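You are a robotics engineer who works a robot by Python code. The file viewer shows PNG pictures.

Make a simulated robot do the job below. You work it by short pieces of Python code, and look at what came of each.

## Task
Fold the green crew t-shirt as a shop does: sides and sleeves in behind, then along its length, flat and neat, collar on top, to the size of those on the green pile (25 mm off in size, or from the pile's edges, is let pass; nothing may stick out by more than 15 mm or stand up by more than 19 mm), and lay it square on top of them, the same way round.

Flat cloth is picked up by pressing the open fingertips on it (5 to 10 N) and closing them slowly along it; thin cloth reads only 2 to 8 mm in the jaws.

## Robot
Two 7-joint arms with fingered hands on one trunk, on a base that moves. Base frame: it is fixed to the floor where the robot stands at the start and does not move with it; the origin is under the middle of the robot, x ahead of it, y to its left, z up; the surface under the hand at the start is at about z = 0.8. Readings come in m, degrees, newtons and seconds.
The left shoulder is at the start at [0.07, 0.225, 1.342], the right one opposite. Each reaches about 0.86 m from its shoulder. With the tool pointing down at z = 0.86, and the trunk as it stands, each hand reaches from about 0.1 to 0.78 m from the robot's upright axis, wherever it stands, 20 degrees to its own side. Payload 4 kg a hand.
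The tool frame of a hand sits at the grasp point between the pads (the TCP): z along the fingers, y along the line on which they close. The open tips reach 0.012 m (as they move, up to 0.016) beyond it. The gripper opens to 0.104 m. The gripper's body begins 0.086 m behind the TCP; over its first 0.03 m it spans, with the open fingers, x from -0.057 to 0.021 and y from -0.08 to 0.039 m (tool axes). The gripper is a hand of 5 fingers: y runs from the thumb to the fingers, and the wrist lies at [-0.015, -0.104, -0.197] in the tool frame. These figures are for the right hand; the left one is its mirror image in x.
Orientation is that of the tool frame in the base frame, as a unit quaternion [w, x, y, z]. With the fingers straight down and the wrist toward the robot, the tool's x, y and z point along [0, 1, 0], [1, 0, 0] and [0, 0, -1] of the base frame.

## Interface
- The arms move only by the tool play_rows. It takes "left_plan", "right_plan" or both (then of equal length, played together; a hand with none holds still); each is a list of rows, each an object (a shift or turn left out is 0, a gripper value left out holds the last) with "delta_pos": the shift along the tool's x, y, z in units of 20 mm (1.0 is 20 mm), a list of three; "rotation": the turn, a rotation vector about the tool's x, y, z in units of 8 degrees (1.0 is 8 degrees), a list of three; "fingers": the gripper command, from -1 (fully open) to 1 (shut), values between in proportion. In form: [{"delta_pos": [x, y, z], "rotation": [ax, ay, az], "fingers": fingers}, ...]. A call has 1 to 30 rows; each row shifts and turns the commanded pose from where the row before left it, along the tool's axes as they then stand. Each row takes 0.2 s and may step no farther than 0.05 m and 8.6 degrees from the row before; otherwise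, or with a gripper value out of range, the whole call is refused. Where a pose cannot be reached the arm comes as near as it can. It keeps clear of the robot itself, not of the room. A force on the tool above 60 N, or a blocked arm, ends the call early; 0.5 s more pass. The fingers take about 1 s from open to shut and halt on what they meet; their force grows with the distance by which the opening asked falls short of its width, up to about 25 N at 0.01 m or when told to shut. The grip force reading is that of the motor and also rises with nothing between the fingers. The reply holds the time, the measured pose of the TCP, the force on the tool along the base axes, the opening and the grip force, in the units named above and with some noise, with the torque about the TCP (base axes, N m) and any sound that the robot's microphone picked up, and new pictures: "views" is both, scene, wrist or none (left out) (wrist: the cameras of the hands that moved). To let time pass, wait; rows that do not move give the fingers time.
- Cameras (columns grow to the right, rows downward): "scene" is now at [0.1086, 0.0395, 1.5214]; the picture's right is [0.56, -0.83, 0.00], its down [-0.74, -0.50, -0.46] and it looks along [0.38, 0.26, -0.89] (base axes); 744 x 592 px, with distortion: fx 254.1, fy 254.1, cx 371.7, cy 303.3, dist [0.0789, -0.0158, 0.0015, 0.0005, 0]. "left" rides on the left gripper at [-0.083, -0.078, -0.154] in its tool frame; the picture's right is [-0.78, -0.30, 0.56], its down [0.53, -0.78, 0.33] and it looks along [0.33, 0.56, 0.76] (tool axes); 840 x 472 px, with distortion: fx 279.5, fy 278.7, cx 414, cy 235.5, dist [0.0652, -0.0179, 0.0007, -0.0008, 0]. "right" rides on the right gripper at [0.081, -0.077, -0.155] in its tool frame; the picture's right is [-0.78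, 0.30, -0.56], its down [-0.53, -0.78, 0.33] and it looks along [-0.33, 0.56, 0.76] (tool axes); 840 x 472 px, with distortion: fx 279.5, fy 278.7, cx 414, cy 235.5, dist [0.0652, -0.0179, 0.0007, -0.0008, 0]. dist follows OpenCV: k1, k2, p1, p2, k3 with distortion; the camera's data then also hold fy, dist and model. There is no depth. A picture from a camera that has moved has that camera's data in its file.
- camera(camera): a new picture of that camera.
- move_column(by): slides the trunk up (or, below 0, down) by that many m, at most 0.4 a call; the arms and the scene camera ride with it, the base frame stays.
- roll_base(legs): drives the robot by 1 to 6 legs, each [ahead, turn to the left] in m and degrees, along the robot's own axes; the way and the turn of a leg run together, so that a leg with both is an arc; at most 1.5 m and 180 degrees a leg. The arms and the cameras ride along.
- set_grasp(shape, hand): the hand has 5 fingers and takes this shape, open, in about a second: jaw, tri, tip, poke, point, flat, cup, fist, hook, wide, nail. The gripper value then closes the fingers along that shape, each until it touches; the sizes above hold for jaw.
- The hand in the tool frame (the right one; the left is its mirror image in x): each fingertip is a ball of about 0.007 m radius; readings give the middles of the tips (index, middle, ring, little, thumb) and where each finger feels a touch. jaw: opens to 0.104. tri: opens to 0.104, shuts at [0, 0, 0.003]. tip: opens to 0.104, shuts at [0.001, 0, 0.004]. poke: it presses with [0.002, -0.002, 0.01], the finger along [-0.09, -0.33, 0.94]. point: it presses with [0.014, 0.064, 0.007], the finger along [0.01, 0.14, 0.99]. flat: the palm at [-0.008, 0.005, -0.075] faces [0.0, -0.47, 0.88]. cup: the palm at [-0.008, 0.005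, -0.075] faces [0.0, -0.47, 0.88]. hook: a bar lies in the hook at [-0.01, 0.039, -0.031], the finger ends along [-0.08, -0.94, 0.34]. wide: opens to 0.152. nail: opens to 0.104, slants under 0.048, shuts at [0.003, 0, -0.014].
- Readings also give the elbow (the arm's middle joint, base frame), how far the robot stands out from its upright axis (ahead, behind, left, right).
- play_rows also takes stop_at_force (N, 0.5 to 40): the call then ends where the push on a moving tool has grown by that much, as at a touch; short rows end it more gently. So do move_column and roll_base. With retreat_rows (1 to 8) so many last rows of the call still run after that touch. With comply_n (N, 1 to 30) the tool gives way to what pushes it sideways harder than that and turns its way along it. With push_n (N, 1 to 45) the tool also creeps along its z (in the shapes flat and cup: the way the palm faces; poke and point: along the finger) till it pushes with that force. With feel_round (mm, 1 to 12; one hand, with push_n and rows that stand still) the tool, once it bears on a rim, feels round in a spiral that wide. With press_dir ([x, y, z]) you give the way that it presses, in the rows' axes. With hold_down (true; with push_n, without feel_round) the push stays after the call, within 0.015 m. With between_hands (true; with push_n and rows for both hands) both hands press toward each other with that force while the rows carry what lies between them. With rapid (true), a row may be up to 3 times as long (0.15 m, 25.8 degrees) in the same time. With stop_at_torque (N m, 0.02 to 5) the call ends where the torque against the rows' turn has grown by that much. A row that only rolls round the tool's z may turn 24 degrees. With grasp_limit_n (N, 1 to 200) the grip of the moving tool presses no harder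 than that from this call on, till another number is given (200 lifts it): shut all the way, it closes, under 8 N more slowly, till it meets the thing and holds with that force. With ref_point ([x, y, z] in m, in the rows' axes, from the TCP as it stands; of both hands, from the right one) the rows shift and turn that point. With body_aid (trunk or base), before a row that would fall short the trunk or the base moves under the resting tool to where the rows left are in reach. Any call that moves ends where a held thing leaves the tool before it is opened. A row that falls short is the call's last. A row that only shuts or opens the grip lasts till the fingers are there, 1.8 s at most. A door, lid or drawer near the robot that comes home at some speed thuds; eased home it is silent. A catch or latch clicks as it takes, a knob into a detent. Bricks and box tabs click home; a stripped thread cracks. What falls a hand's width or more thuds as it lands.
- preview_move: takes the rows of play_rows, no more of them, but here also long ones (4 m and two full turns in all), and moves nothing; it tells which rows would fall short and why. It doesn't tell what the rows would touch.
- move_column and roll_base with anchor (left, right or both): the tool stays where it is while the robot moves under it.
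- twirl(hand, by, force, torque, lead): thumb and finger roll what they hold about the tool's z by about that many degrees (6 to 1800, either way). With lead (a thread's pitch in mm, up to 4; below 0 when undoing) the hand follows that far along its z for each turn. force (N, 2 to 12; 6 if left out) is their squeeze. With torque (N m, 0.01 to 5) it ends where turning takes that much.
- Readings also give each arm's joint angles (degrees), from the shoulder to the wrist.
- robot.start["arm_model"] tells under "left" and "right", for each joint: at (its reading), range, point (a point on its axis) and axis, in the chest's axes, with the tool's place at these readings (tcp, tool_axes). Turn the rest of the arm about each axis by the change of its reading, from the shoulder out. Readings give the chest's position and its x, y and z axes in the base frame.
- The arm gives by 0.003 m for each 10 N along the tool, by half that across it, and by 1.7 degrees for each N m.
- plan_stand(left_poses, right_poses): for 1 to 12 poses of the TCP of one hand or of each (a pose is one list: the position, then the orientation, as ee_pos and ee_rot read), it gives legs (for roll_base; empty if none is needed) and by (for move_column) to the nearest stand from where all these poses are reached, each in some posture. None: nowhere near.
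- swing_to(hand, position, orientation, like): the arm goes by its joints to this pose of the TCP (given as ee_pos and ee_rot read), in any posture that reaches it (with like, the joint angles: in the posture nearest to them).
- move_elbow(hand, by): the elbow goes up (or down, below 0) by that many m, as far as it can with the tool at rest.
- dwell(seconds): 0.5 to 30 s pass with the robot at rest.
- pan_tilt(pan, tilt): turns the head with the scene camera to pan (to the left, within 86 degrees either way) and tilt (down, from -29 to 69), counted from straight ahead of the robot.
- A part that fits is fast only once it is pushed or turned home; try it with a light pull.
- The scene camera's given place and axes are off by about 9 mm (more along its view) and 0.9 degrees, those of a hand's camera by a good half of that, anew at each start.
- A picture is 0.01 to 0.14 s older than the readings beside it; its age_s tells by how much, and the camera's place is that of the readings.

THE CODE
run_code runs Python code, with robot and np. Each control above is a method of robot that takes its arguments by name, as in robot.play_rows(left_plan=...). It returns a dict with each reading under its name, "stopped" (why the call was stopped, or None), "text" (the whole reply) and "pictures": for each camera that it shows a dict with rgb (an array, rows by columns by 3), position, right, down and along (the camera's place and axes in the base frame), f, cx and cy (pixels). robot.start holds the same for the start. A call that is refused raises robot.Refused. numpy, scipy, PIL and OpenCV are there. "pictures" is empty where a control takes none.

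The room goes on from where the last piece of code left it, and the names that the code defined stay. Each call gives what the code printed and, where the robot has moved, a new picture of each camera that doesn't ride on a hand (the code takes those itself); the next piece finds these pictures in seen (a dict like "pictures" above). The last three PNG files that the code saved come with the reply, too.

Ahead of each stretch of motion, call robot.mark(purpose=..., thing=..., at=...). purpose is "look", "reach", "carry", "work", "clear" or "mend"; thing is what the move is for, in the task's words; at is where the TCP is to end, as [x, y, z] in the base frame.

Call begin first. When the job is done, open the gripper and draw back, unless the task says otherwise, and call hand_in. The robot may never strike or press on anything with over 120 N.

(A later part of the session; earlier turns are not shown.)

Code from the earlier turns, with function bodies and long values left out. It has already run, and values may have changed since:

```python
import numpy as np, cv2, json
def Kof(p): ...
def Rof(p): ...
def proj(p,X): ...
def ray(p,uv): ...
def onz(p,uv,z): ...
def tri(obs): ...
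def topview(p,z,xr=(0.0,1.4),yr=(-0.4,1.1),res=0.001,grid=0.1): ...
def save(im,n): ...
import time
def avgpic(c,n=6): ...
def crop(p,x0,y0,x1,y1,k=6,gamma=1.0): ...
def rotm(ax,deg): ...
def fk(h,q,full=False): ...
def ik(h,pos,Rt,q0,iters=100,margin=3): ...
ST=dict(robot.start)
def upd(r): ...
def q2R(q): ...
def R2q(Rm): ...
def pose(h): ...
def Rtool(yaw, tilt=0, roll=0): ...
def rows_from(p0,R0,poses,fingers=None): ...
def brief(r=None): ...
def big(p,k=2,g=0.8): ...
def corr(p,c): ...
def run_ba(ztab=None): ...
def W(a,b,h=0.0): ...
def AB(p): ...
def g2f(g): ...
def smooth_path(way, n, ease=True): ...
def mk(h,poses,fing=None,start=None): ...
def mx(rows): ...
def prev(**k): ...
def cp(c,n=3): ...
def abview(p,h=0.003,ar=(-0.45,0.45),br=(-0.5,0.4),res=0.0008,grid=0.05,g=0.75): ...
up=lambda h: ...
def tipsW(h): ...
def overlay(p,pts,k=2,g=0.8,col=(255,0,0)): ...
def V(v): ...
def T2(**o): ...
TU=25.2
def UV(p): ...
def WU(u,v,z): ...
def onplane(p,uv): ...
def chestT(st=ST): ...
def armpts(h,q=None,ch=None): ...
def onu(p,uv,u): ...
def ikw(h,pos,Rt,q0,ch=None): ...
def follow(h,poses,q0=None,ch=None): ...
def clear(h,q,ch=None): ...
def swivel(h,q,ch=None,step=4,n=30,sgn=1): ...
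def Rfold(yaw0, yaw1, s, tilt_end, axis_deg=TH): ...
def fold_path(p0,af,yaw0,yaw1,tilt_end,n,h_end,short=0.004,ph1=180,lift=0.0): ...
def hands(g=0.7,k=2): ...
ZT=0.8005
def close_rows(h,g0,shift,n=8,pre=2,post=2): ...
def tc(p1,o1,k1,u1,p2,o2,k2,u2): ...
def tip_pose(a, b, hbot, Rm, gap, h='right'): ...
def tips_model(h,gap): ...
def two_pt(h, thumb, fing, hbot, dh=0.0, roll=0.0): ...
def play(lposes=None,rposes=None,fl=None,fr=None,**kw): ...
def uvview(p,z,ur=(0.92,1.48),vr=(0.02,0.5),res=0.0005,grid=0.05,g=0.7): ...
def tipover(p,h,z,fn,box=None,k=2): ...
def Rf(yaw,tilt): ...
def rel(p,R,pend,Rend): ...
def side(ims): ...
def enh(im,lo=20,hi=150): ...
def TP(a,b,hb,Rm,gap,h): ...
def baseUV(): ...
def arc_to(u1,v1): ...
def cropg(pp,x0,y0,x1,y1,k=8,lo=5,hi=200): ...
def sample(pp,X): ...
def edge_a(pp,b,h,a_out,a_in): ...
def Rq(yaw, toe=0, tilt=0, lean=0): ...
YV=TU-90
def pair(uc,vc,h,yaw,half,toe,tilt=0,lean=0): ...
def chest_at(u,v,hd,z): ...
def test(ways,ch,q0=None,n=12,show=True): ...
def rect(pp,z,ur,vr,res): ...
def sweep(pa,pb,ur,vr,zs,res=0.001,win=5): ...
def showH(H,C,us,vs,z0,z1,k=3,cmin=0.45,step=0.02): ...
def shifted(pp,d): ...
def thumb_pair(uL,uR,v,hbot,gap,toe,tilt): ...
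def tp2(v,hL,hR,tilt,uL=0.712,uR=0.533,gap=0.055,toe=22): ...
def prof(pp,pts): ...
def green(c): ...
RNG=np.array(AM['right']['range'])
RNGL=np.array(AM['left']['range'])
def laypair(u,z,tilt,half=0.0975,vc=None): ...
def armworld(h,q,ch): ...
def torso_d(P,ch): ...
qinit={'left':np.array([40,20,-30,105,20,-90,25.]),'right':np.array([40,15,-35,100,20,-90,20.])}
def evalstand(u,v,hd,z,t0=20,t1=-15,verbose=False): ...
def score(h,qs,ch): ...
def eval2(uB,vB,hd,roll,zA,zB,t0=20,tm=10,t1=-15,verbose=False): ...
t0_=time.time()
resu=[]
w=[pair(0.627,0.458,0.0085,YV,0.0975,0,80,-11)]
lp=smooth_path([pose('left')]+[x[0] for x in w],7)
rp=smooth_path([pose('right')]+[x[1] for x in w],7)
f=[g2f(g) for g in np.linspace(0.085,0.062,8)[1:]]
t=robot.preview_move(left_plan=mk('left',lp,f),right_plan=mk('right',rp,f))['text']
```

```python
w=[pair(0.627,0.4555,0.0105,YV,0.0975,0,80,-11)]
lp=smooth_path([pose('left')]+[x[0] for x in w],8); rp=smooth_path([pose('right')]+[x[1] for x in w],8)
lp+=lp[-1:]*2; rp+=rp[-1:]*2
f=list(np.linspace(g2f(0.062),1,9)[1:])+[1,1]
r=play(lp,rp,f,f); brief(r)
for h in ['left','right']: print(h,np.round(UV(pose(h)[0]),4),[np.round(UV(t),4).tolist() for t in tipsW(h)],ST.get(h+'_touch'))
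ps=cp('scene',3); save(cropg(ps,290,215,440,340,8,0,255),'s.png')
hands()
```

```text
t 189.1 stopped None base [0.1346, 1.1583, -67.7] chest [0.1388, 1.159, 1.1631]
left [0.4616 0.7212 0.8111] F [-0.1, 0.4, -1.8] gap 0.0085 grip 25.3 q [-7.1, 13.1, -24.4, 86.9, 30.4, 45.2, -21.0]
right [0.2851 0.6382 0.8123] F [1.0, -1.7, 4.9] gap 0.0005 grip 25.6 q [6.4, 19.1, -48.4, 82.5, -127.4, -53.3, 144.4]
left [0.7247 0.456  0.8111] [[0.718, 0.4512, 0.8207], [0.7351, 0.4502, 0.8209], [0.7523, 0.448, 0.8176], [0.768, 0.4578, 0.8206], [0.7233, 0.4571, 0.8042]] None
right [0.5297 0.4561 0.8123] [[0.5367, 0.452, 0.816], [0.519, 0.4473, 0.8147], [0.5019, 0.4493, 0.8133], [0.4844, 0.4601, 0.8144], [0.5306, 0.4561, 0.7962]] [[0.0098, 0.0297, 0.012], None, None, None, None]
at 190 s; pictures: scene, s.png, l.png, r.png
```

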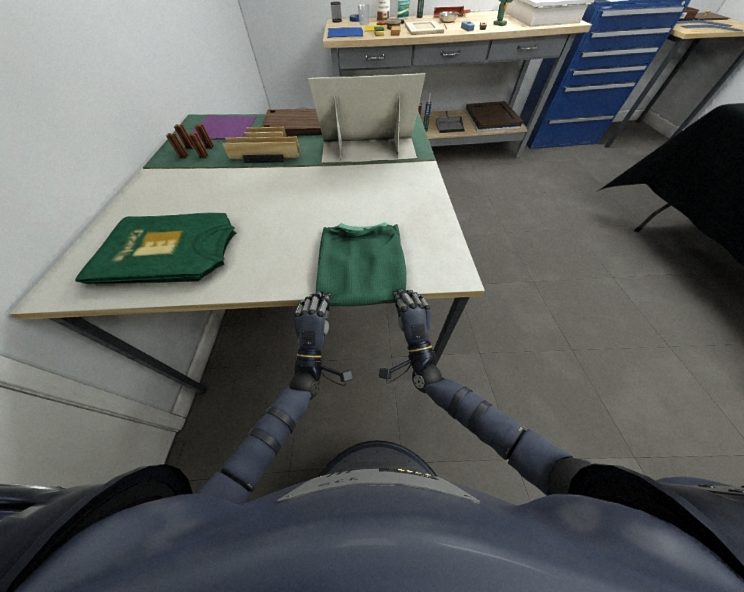

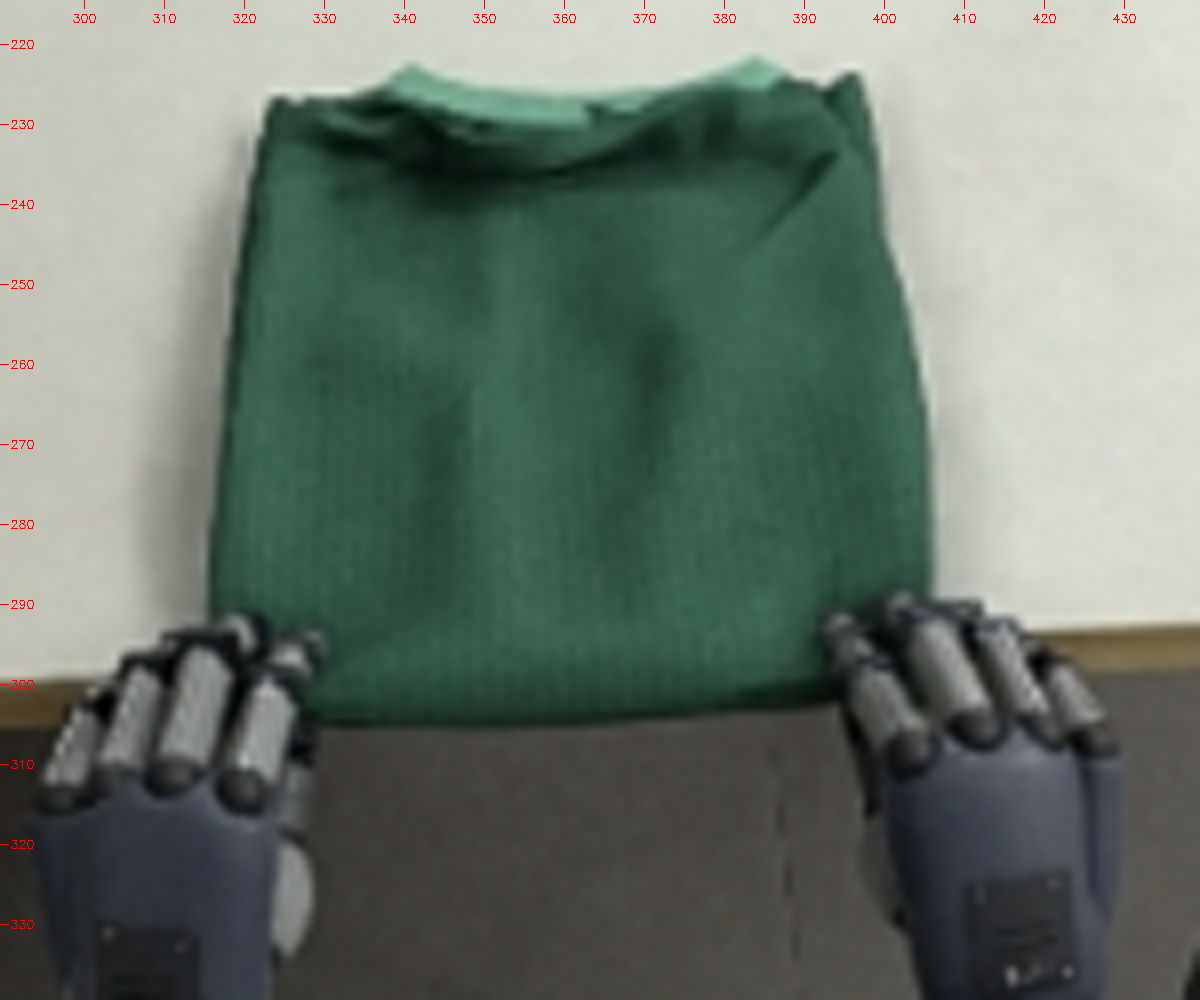

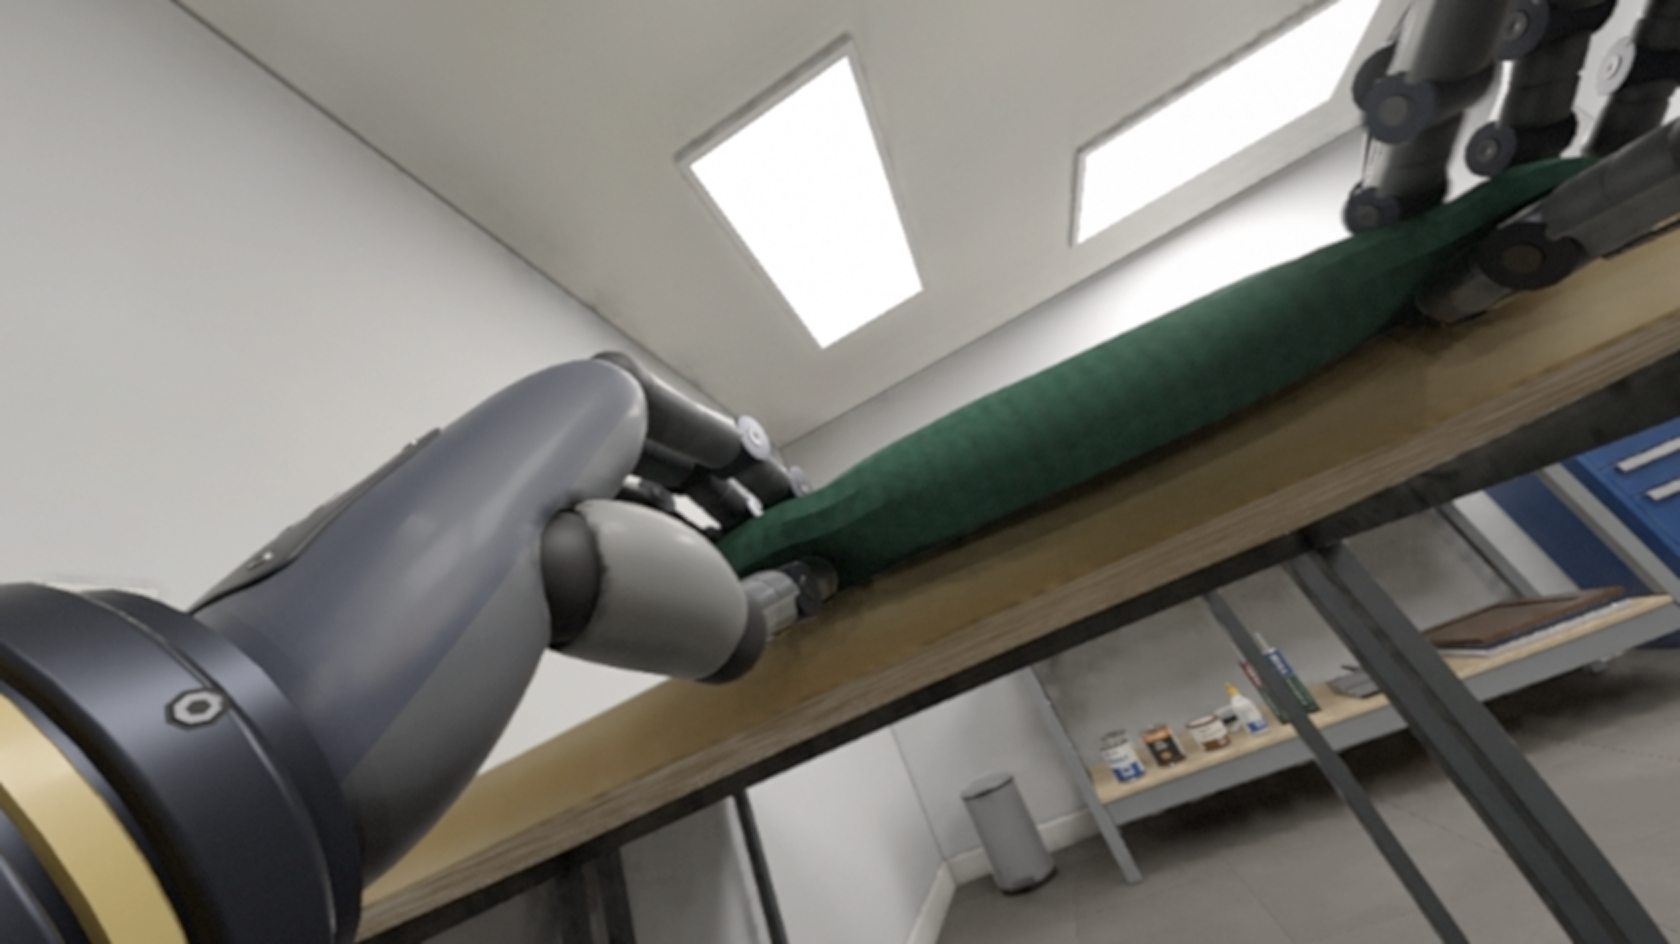

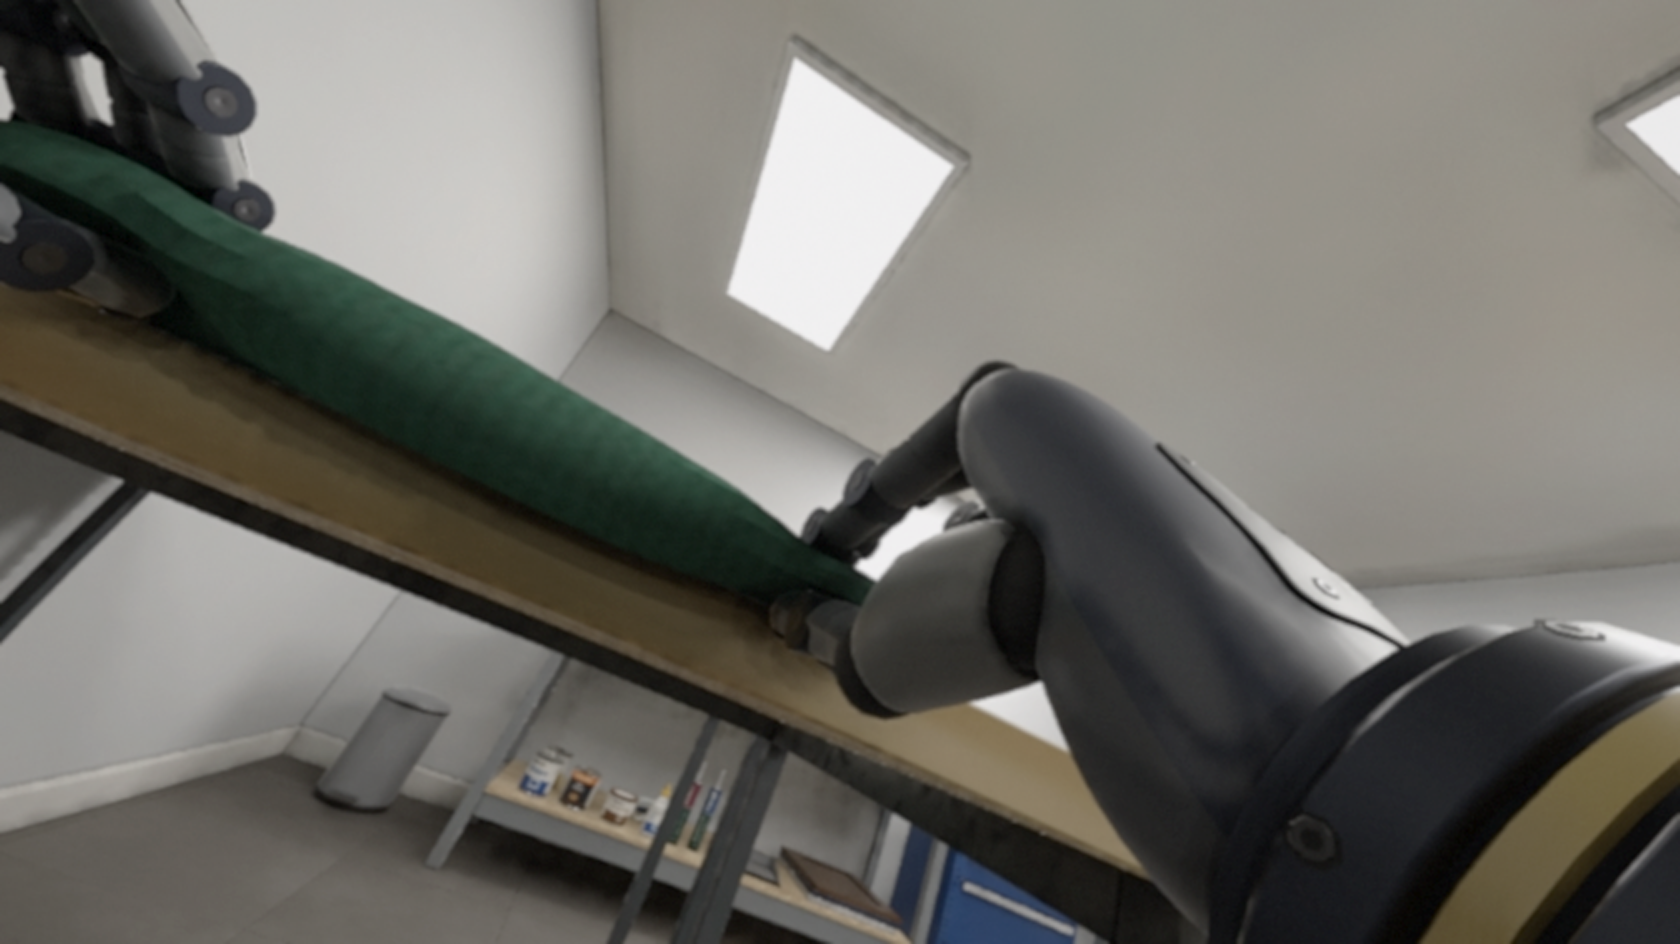

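```python
HALF=0.0975
w=[pair(0.627,0.453,0.035,YV,HALF,0,76,-11),pair(0.627,0.445,0.075,YV,HALF,0,62,-11),pair(0.627,0.432,0.12,YV,HALF,0,40,-11)]
lp=smooth_path([pose('left')]+[x[0] for x in w],14); rp=smooth_path([pose('right')]+[x[1] for x in w],14)
t=robot.preview_move(left_plan=mk('left',lp),right_plan=mk('right',rp))['text']; print(t[:300])
for h,pp in (('left',lp),('right',rp)):
    qs=follow(h,pp); print(h,[np.round(q).astype(int).tolist() for q,e in qs[1::2]])
```

```text
every row is in reach
left fingertips at the last pose, as now bent (base frame): [[0.469, 0.686, 0.925], [0.487, 0.692, 0.922], [0.5, 0.702, 0.92], [0.513, 0.715, 0.928], [0.467, 0.702, 0.915]]
right fingertips at the last pose, as now bent (base frame): [[0.304, 0.612, 0.918], [0.295, 0.605, 0.916
left [[-9, 12, -22, 95, 33, 36, -25], [-12, 9, -17, 103, 37, 22, -30], [-14, 0, -9, 111, 39, 5, -36], [-13, -13, -1, 118, 34, -15, -40], [-9, -20, 2, 123, 21, -30, -31], [-5, -20, 2, 125, 10, -41, -20], [-2, -20, 2, 126, 4, -48, -16]]
right [[4, 20, -45, 91, -122, -45, 138], [1, 18, -38, 99, -113, -33, 127], [-5, 9, -26, 107, -95, -16, 104], [0, 14, -31, 113, -53, -26, 67], [7, 19, -36, 118, -35, -39, 59], [13, 21, -38, 120, -24, -49, 54], [17, 21, -38, 121, -17, -55, 51]]
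at 190 s; pictures: scene
```

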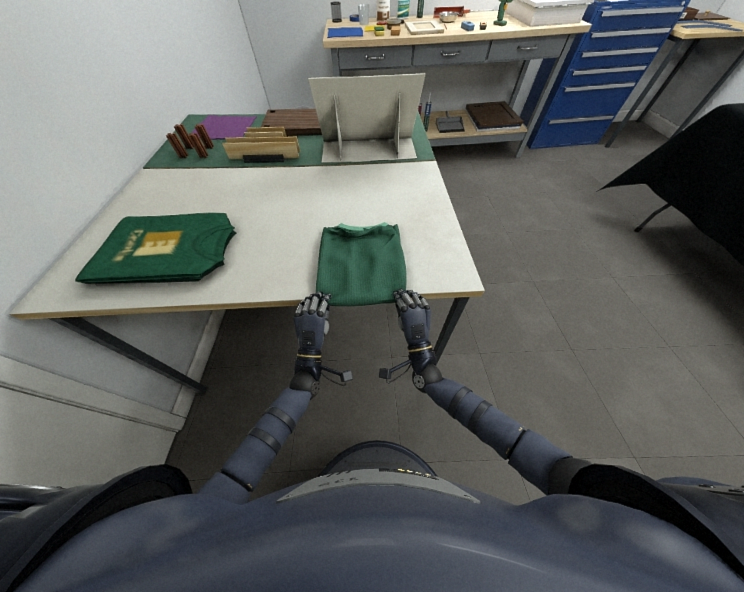

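```python
robot.mark(purpose='carry',thing='folded green t-shirt',at=[float(x) for x in laypair(1.35,0.88,-15)[1][0]])
r=play(lp,rp); brief(r)
for h in ['left','right']: print(h,np.round(UV(pose(h)[0]),4),[np.round(UV(t),4).tolist() for t in tipsW(h)])
ps=cp('scene',3); save(cropg(ps,280,200,450,340,7,0,255),'s.png')
hands()
```

```text
t 194.3 stopped None base [0.1346, 1.1583, -67.7] chest [0.1389, 1.1584, 1.1628]
left [0.4712 0.6987 0.9203] F [-1.4, 1.1, -1.8] gap 0.0047 grip 24.4 q [2.5, 10.6, -16.9, 126.5, -10.5, -51.0, 28.1]
right [0.2955 0.615  0.9179] F [1.1, -0.7, -0.7] gap 0.0 grip 25.1 q [18.7, 23.5, -40.4, 120.8, -16.5, -55.8, 53.6]
left [0.7238 0.4316 0.9203] [[0.7186, 0.4206, 0.9245], [0.7352, 0.4201, 0.9225], [0.7511, 0.424, 0.9184], [0.7671, 0.4298, 0.9271], [0.7222, 0.4357, 0.9146]]
right [0.5292 0.4307 0.9179] [[0.5356, 0.4244, 0.9178], [0.5159, 0.4227, 0.9137], [0.5029, 0.4264, 0.9132], [0.4839, 0.4321, 0.9219], [0.5312, 0.439, 0.9066]]
at 195 s; pictures: scene, s.png, l.png, r.png
```

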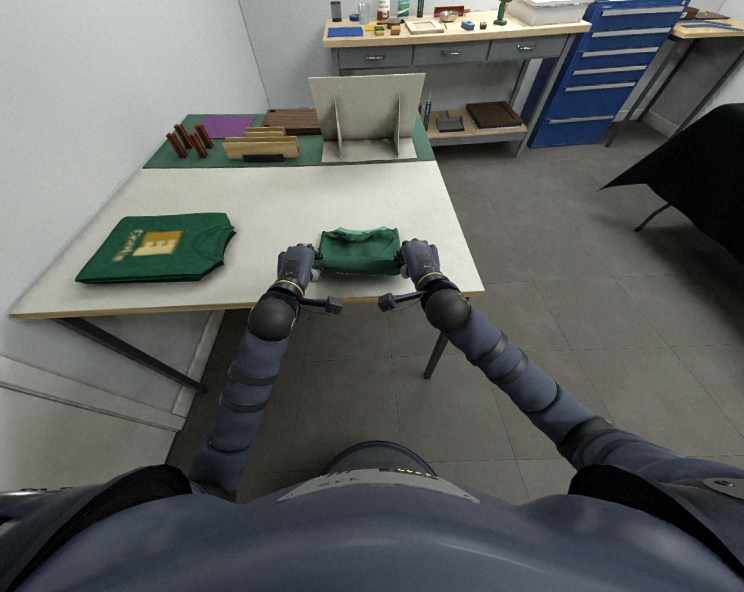

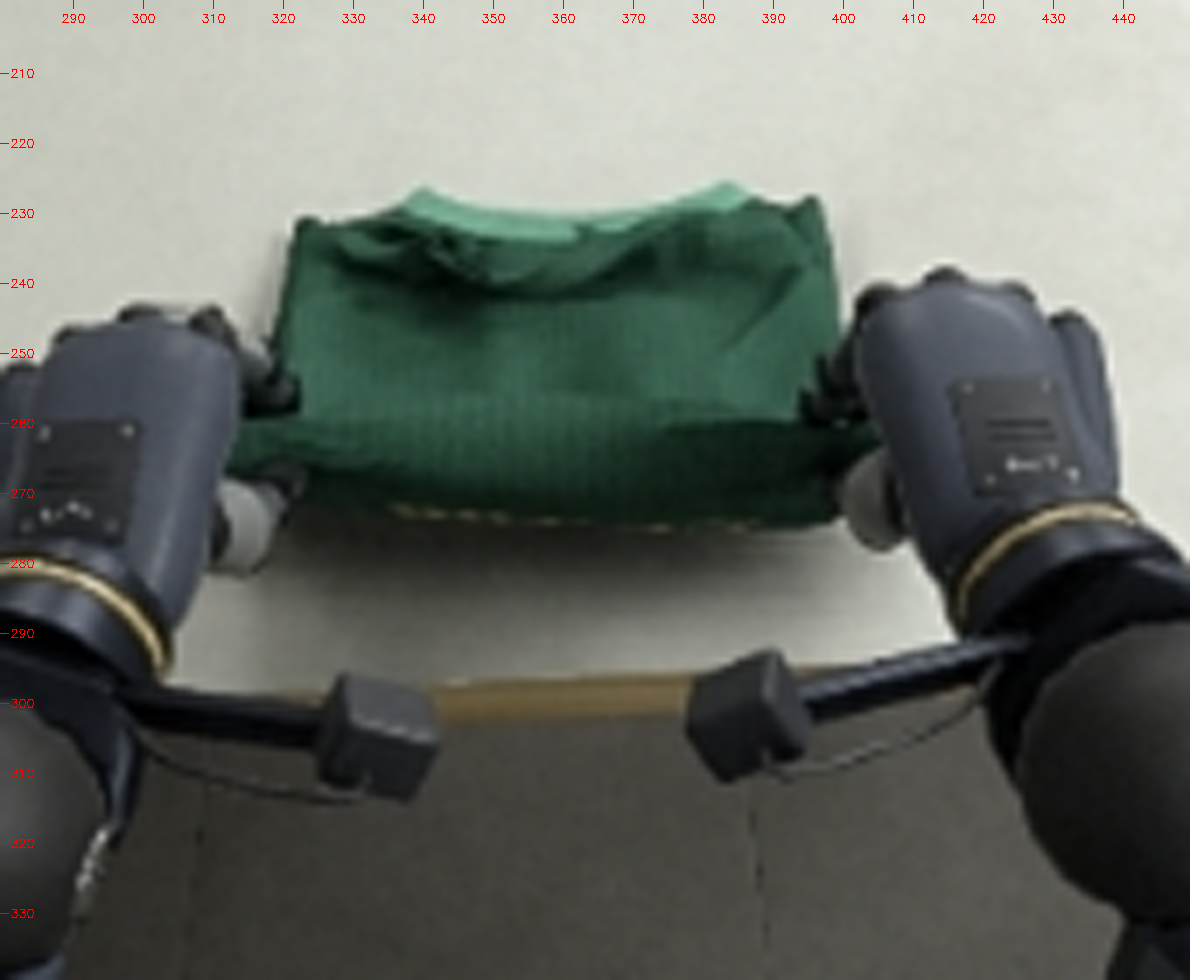

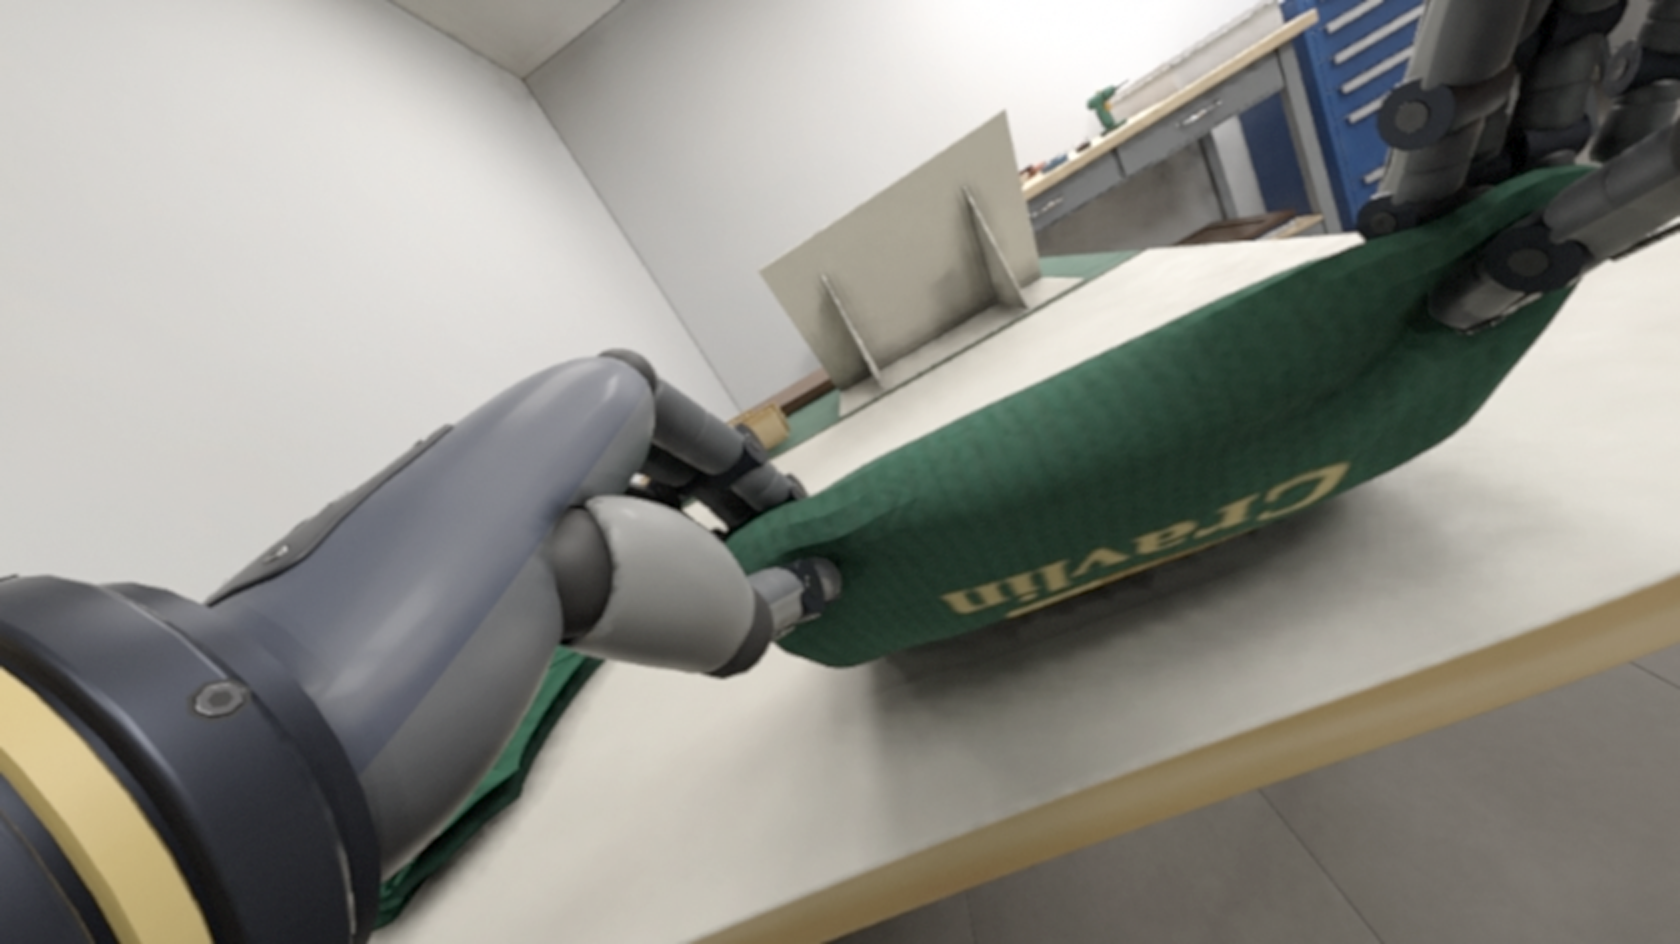

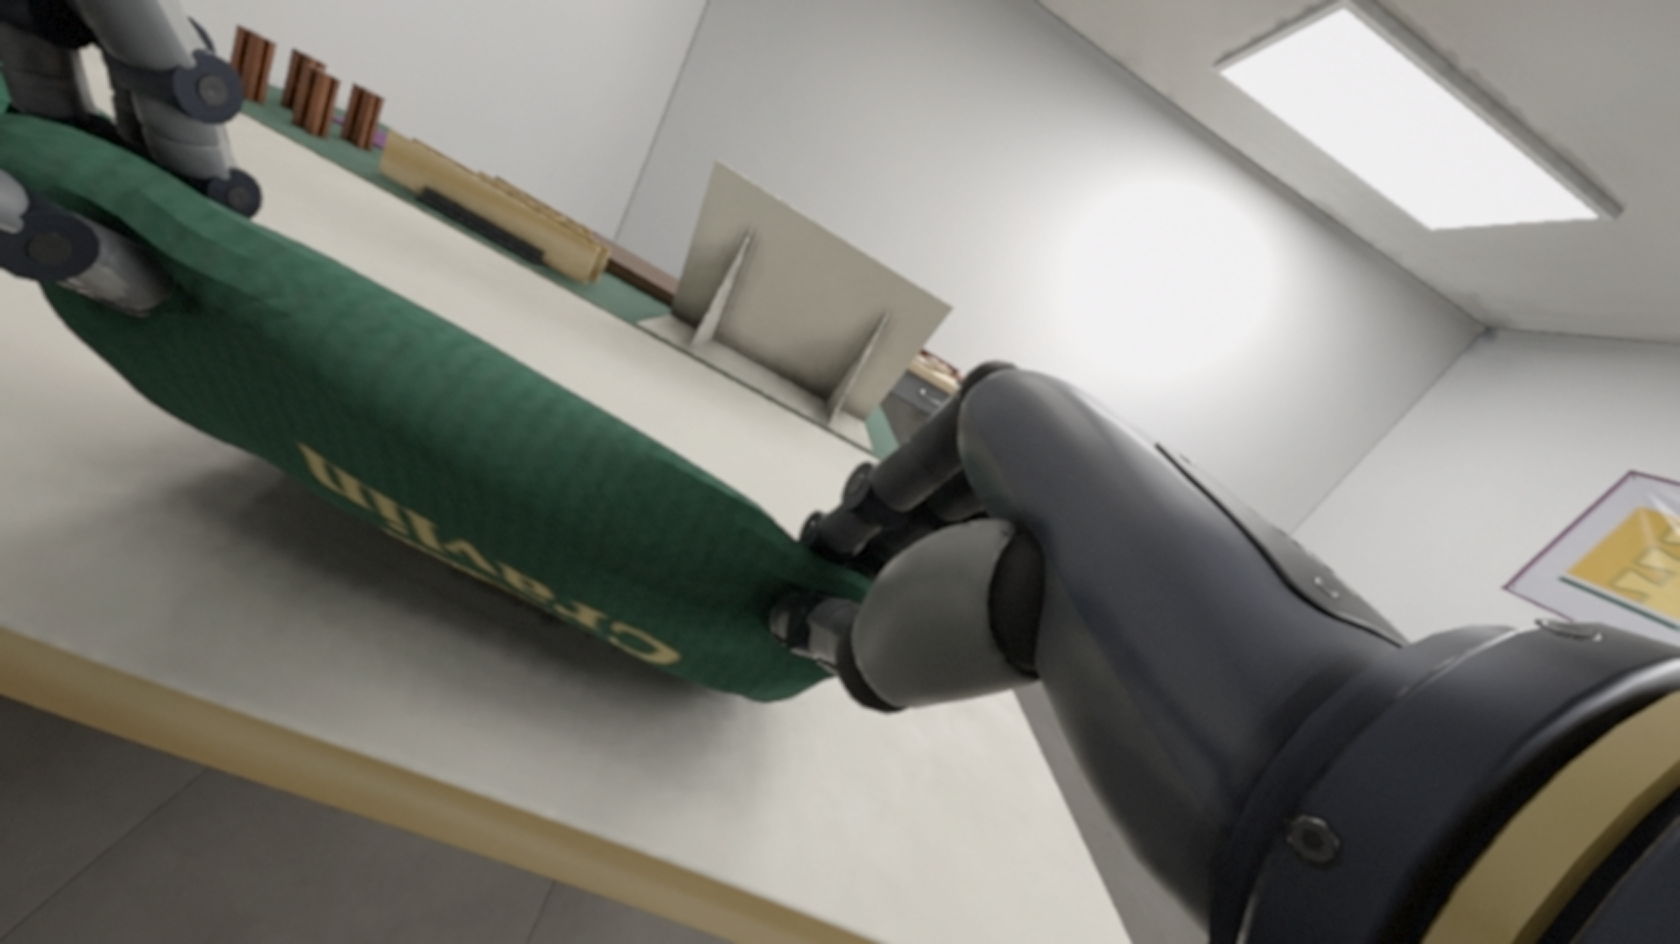

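```python
w=[pair(0.627,0.405,0.132,YV,HALF,0,22,-11)]
lp=smooth_path([pose('left')]+[x[0] for x in w],6); rp=smooth_path([pose('right')]+[x[1] for x in w],6)
t=robot.preview_move(left_plan=mk('left',lp),right_plan=mk('right',rp))['text']; print(t[:100])
if t.startswith('every row'):
    r=play(lp,rp); brief(r)
    r=robot.move_column(by=0.275); upd(r); brief(r); print(ST['trunk travel left (down, up)'])
    for h in ['left','right']: print(h,np.round(UV(pose(h)[0]),4))
    ps=cp('scene',3); save(cropg(ps,270,190,460,370,6,0,200),'s.png')
    hands()
```

```text
every row is in reach
left fingertips at the last pose, as now bent (base frame): [[0.485, 0.663, 0.
t 196.3 stopped None base [0.1346, 1.1583, -67.7] chest [0.139, 1.1584, 1.1634]
left [0.483  0.6748 0.9324] F [-2.3, -0.3, -1.5] gap 0.004 grip 25.1 q [20.1, 12.5, -17.3, 120.6, 4.1, -77.0, 28.8]
right [0.3068 0.5918 0.9325] F [0.5, 0.1, -1.1] gap 0.0 grip 24.8 q [33.4, 20.1, -38.1, 114.6, 7.4, -74.7, 45.8]
t 200.3 stopped None base [0.1346, 1.1583, -67.7] chest [0.1392, 1.1577, 1.4377]
left [0.483  0.6742 1.2061] F [-0.3, 0.5, -0.8] gap 0.004 grip 24.7 q [20.2, 12.9, -17.6, 120.6, 4.1, -76.9, 29.2]
right [0.3069 0.5912 1.2067] F [-0.1, 0.0, -1.2] gap 0.0 grip 24.9 q [33.5, 20.2, -38.3, 114.6, 7.4, -74.6, 45.9]
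[-0.933, 0.007]
left [0.7241 0.4044 1.2061]
right [0.5294 0.4043 1.2067]
at 201 s; pictures: scene, s.png, l.png, r.png
```

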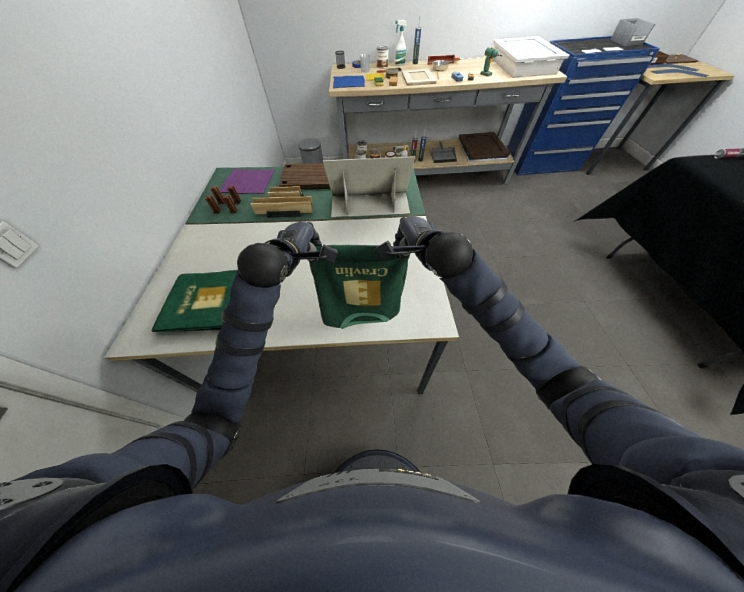

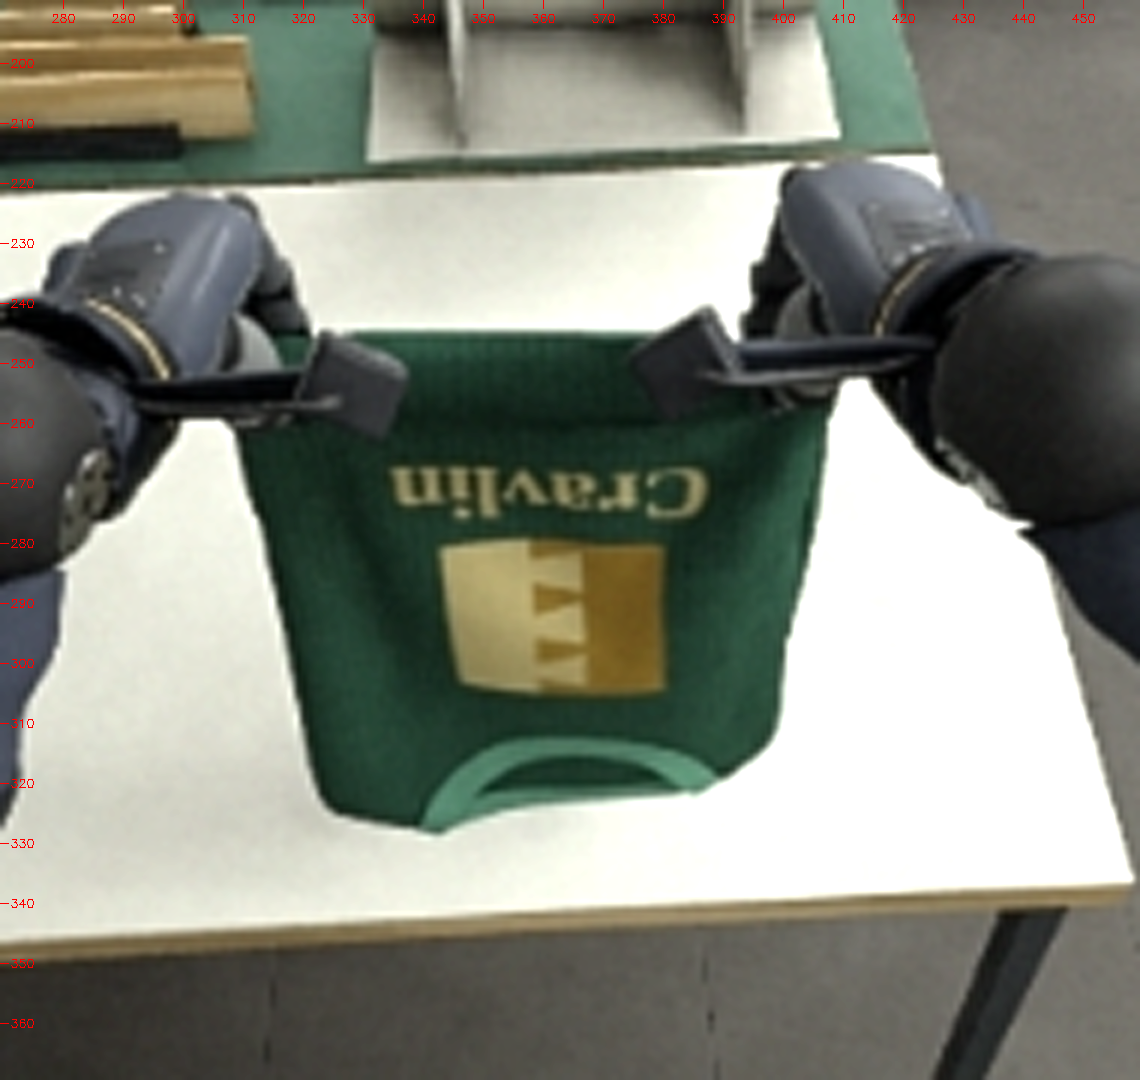

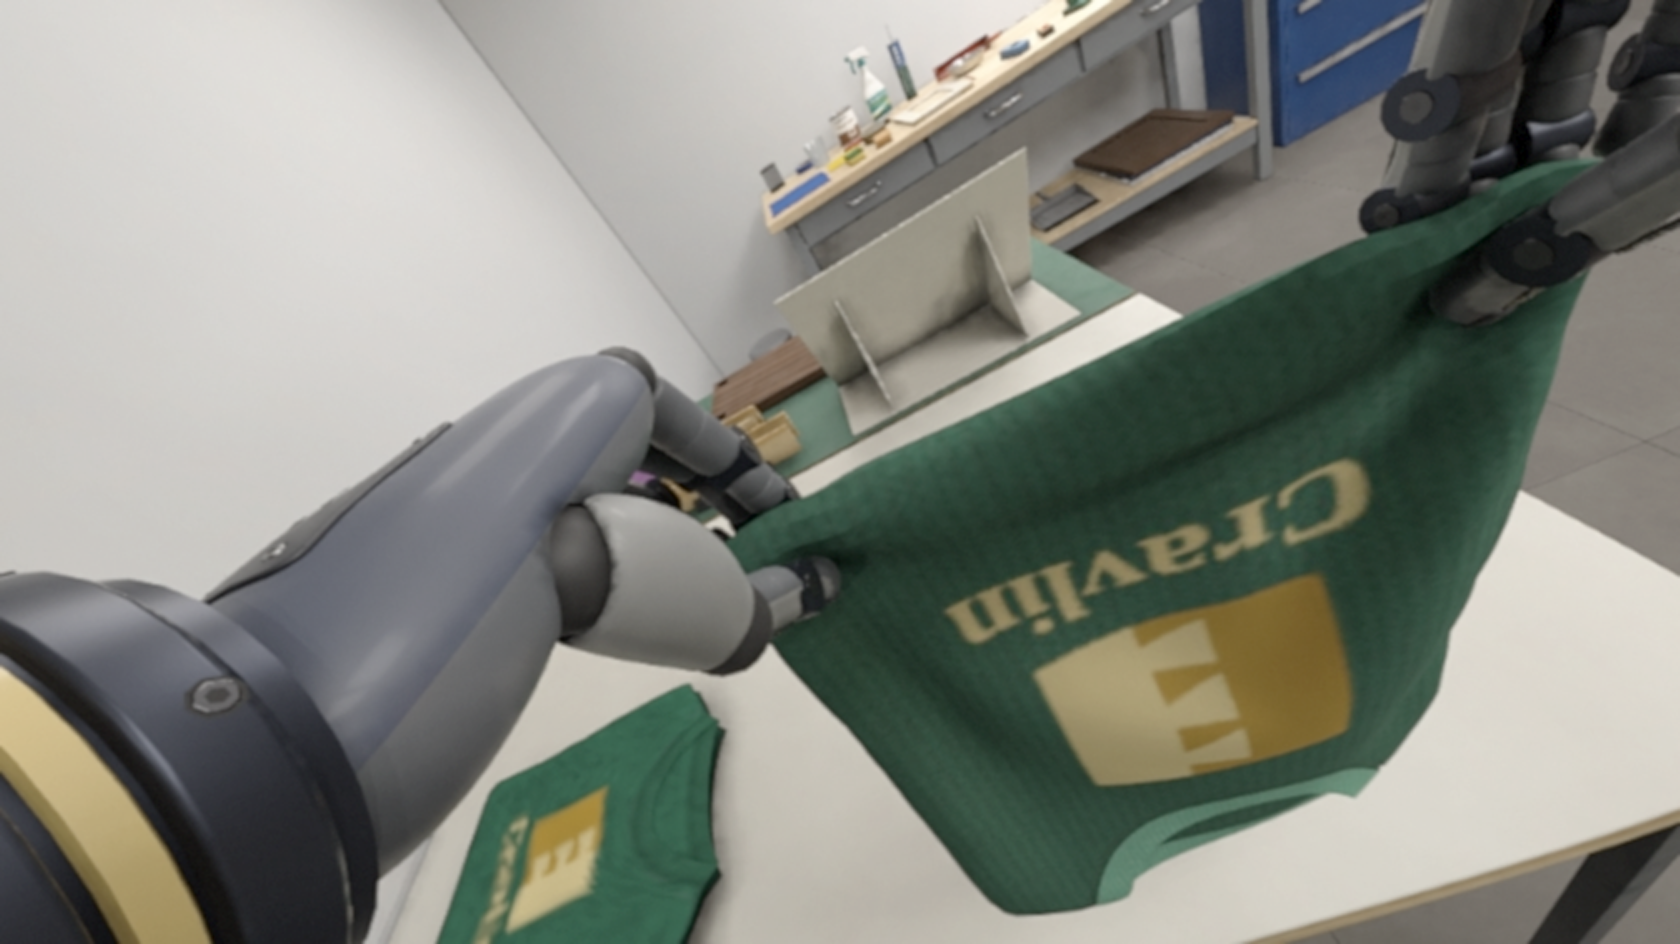

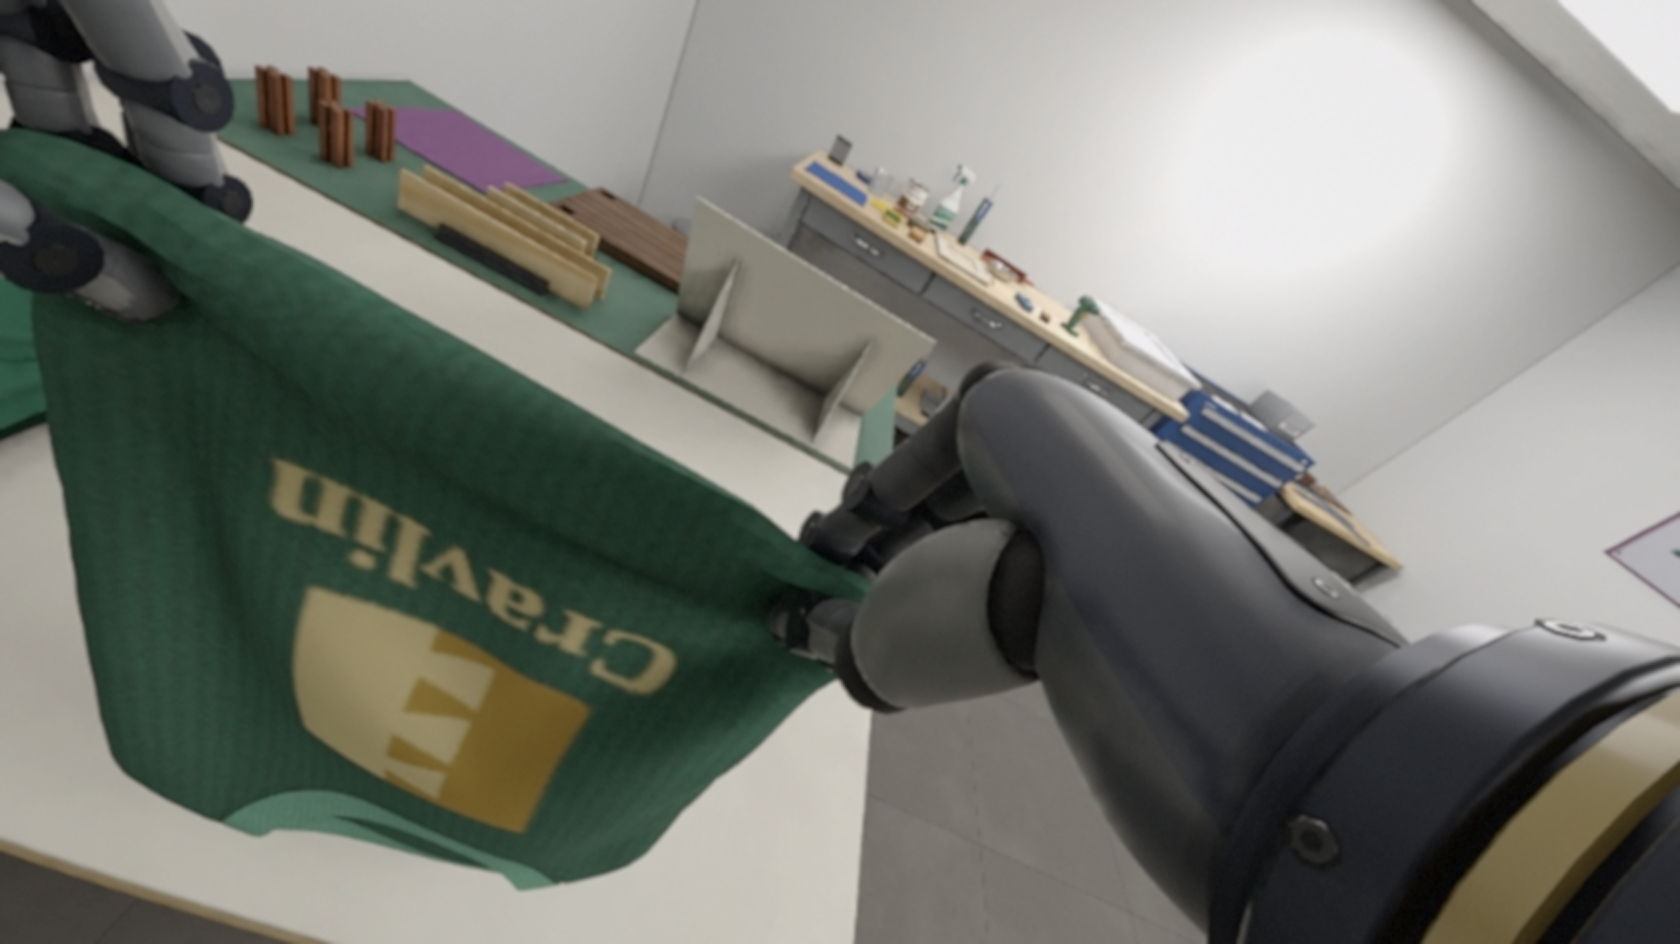

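```python
ps=cp('scene',3); pll=cp('left',3); prr=cp('right',3)
for nm,s_,l_,r_ in [('tipL',(341.5,328.5),(1128,895),(262,836)),('tipR',(385.5,322),(1357,797),(520,889)),('shL',(324,324.5),(1003,908),(118,765)),('shR',(399,313),(1437,692),(650,850))]:
    o=tri([(ps,s_),(pll,(l_[0]/2,l_[1]/2)),(prr,(r_[0]/2,r_[1]/2))])
    X=o[0] if isinstance(o,tuple) else o
    print(nm,np.round(UV(X),3),o[1:] if isinstance(o,tuple) else '')
def virt(poses,stand):
    # poses as the robot would need them from 'stand' (u,v,hd,z), expressed for the robot where it stands now
    c1,R1=chest_at(*stand); u0,v0,h0=baseUV(); c0,R0_=chest_at(u0,v0,h0,ST['chest position'][2])
    T=R0_@R1.T
    return [(c0+T@(p_-c1),T@R_) for p_,R_ in poses]
def vprev(seq):
    L=[];Rr=[]
    for stand,prs in seq:
        L+=virt([x[0] for x in prs],stand); Rr+=virt([x[1] for x in prs],stand)
    t=robot.preview_move(left_plan=mk('left',L),right_plan=mk('right',Rr))['text']
    return t.split('left fingertips')[0]
z=ST['chest position'][2]
for A_,B_ in [((0.575,0.645,-20,z),(0.80,0.563,-20,1.34)),((0.60,0.68,-28,z),(0.82,0.563,-28,1.36)),((0.60,0.68,-28,z),(0.82,0.563,-28,z)),((0.62,0.70,-35,z),(0.84,0.546,-35,1.38))]:
    print(A_,B_,vprev([(A_,[laypair(1.0,1.2,20),laypair(1.04,1.15,17),laypair(1.08,1.11,15),laypair(1.12,1.07,12),laypair(1.16,1.03,10)]),(B_,[laypair(1.16,1.03,10),laypair(1.22,0.975,0),laypair(1.27,0.93,-8),laypair(1.35,0.88,-20),laypair(1.38,0.88,-30)])]))
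```

```text
tipL [0.701 0.417 0.859] ([array([ 2.6, -0.5]), array([-6.8,  1.6]), array([-2.4,  1.5])],)
tipR [0.556 0.41  0.877] ([array([-0.5, -0.4]), array([-2.8, -0.4]), array([1.7, 3.8])],)
shL [0.766 0.415 0.891] ([array([ 0.1, -0.6]), array([-2. ,  1.8]), array([2.3, 2.2])],)
shR [0.499 0.386 0.904] ([array([ 1.9, -2.4]), array([-8.,  2.]), array([-3.7,  7.7])],)
(0.575, 0.645, -20, 1.4377) (0.8, 0.563, -20, 1.34) right hand would fall short: row 10 (row 10: the arm is stretched; short by 0.025 m and 8.0 degrees; no clear posture reaches the last pose from here; it does with the base 0.1 m ahead and 0.0 to the left; with body_aid the robot looks for a place from which the rows are in reach)

(0.6, 0.68, -28, 1.4377) (0.82, 0.563, -28, 1.36) right hand would fall short: row 9, 10 (row 9: the arm is stretched; short by 0.008 m and 1.0 degrees; no clear posture reaches the last pose from here; it does with the base 0.1 m ahead and 0.0 to the left and the trunk moved by -0.15; with body_aid the robot looks for a place from which the rows are in reach)

(0.6, 0.68, -28, 1.4377) (0.82, 0.563, -28, 1.4377) right hand would fall short: row 9, 10 (row 9: the arm is stretched; short by 0.039 m and 5.0 degrees; no clear posture reaches the last pose from here; it does with the base 0.1 m ahead and 0.0 to the left and the trunk moved by -0.15; with body_aid the robot looks for a place from which the rows are in reach)

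(0.62, 0.7, -35, 1.4377) (0.84, 0.546, -35, 1.38) right hand would fall short: row 5, 9, 10 (row 5: joint 4 at its end (1 is at the shoulder); short by 0.029 m and 1.0 degrees; no clear posture reaches the last pose from here; it does with the base 0.1 m ahead and 0.0 to the left and the trunk moved by -0.15; with body_aid the robot looks for a place from which the rows are in reach)
at 205 s; pictures: scene
```

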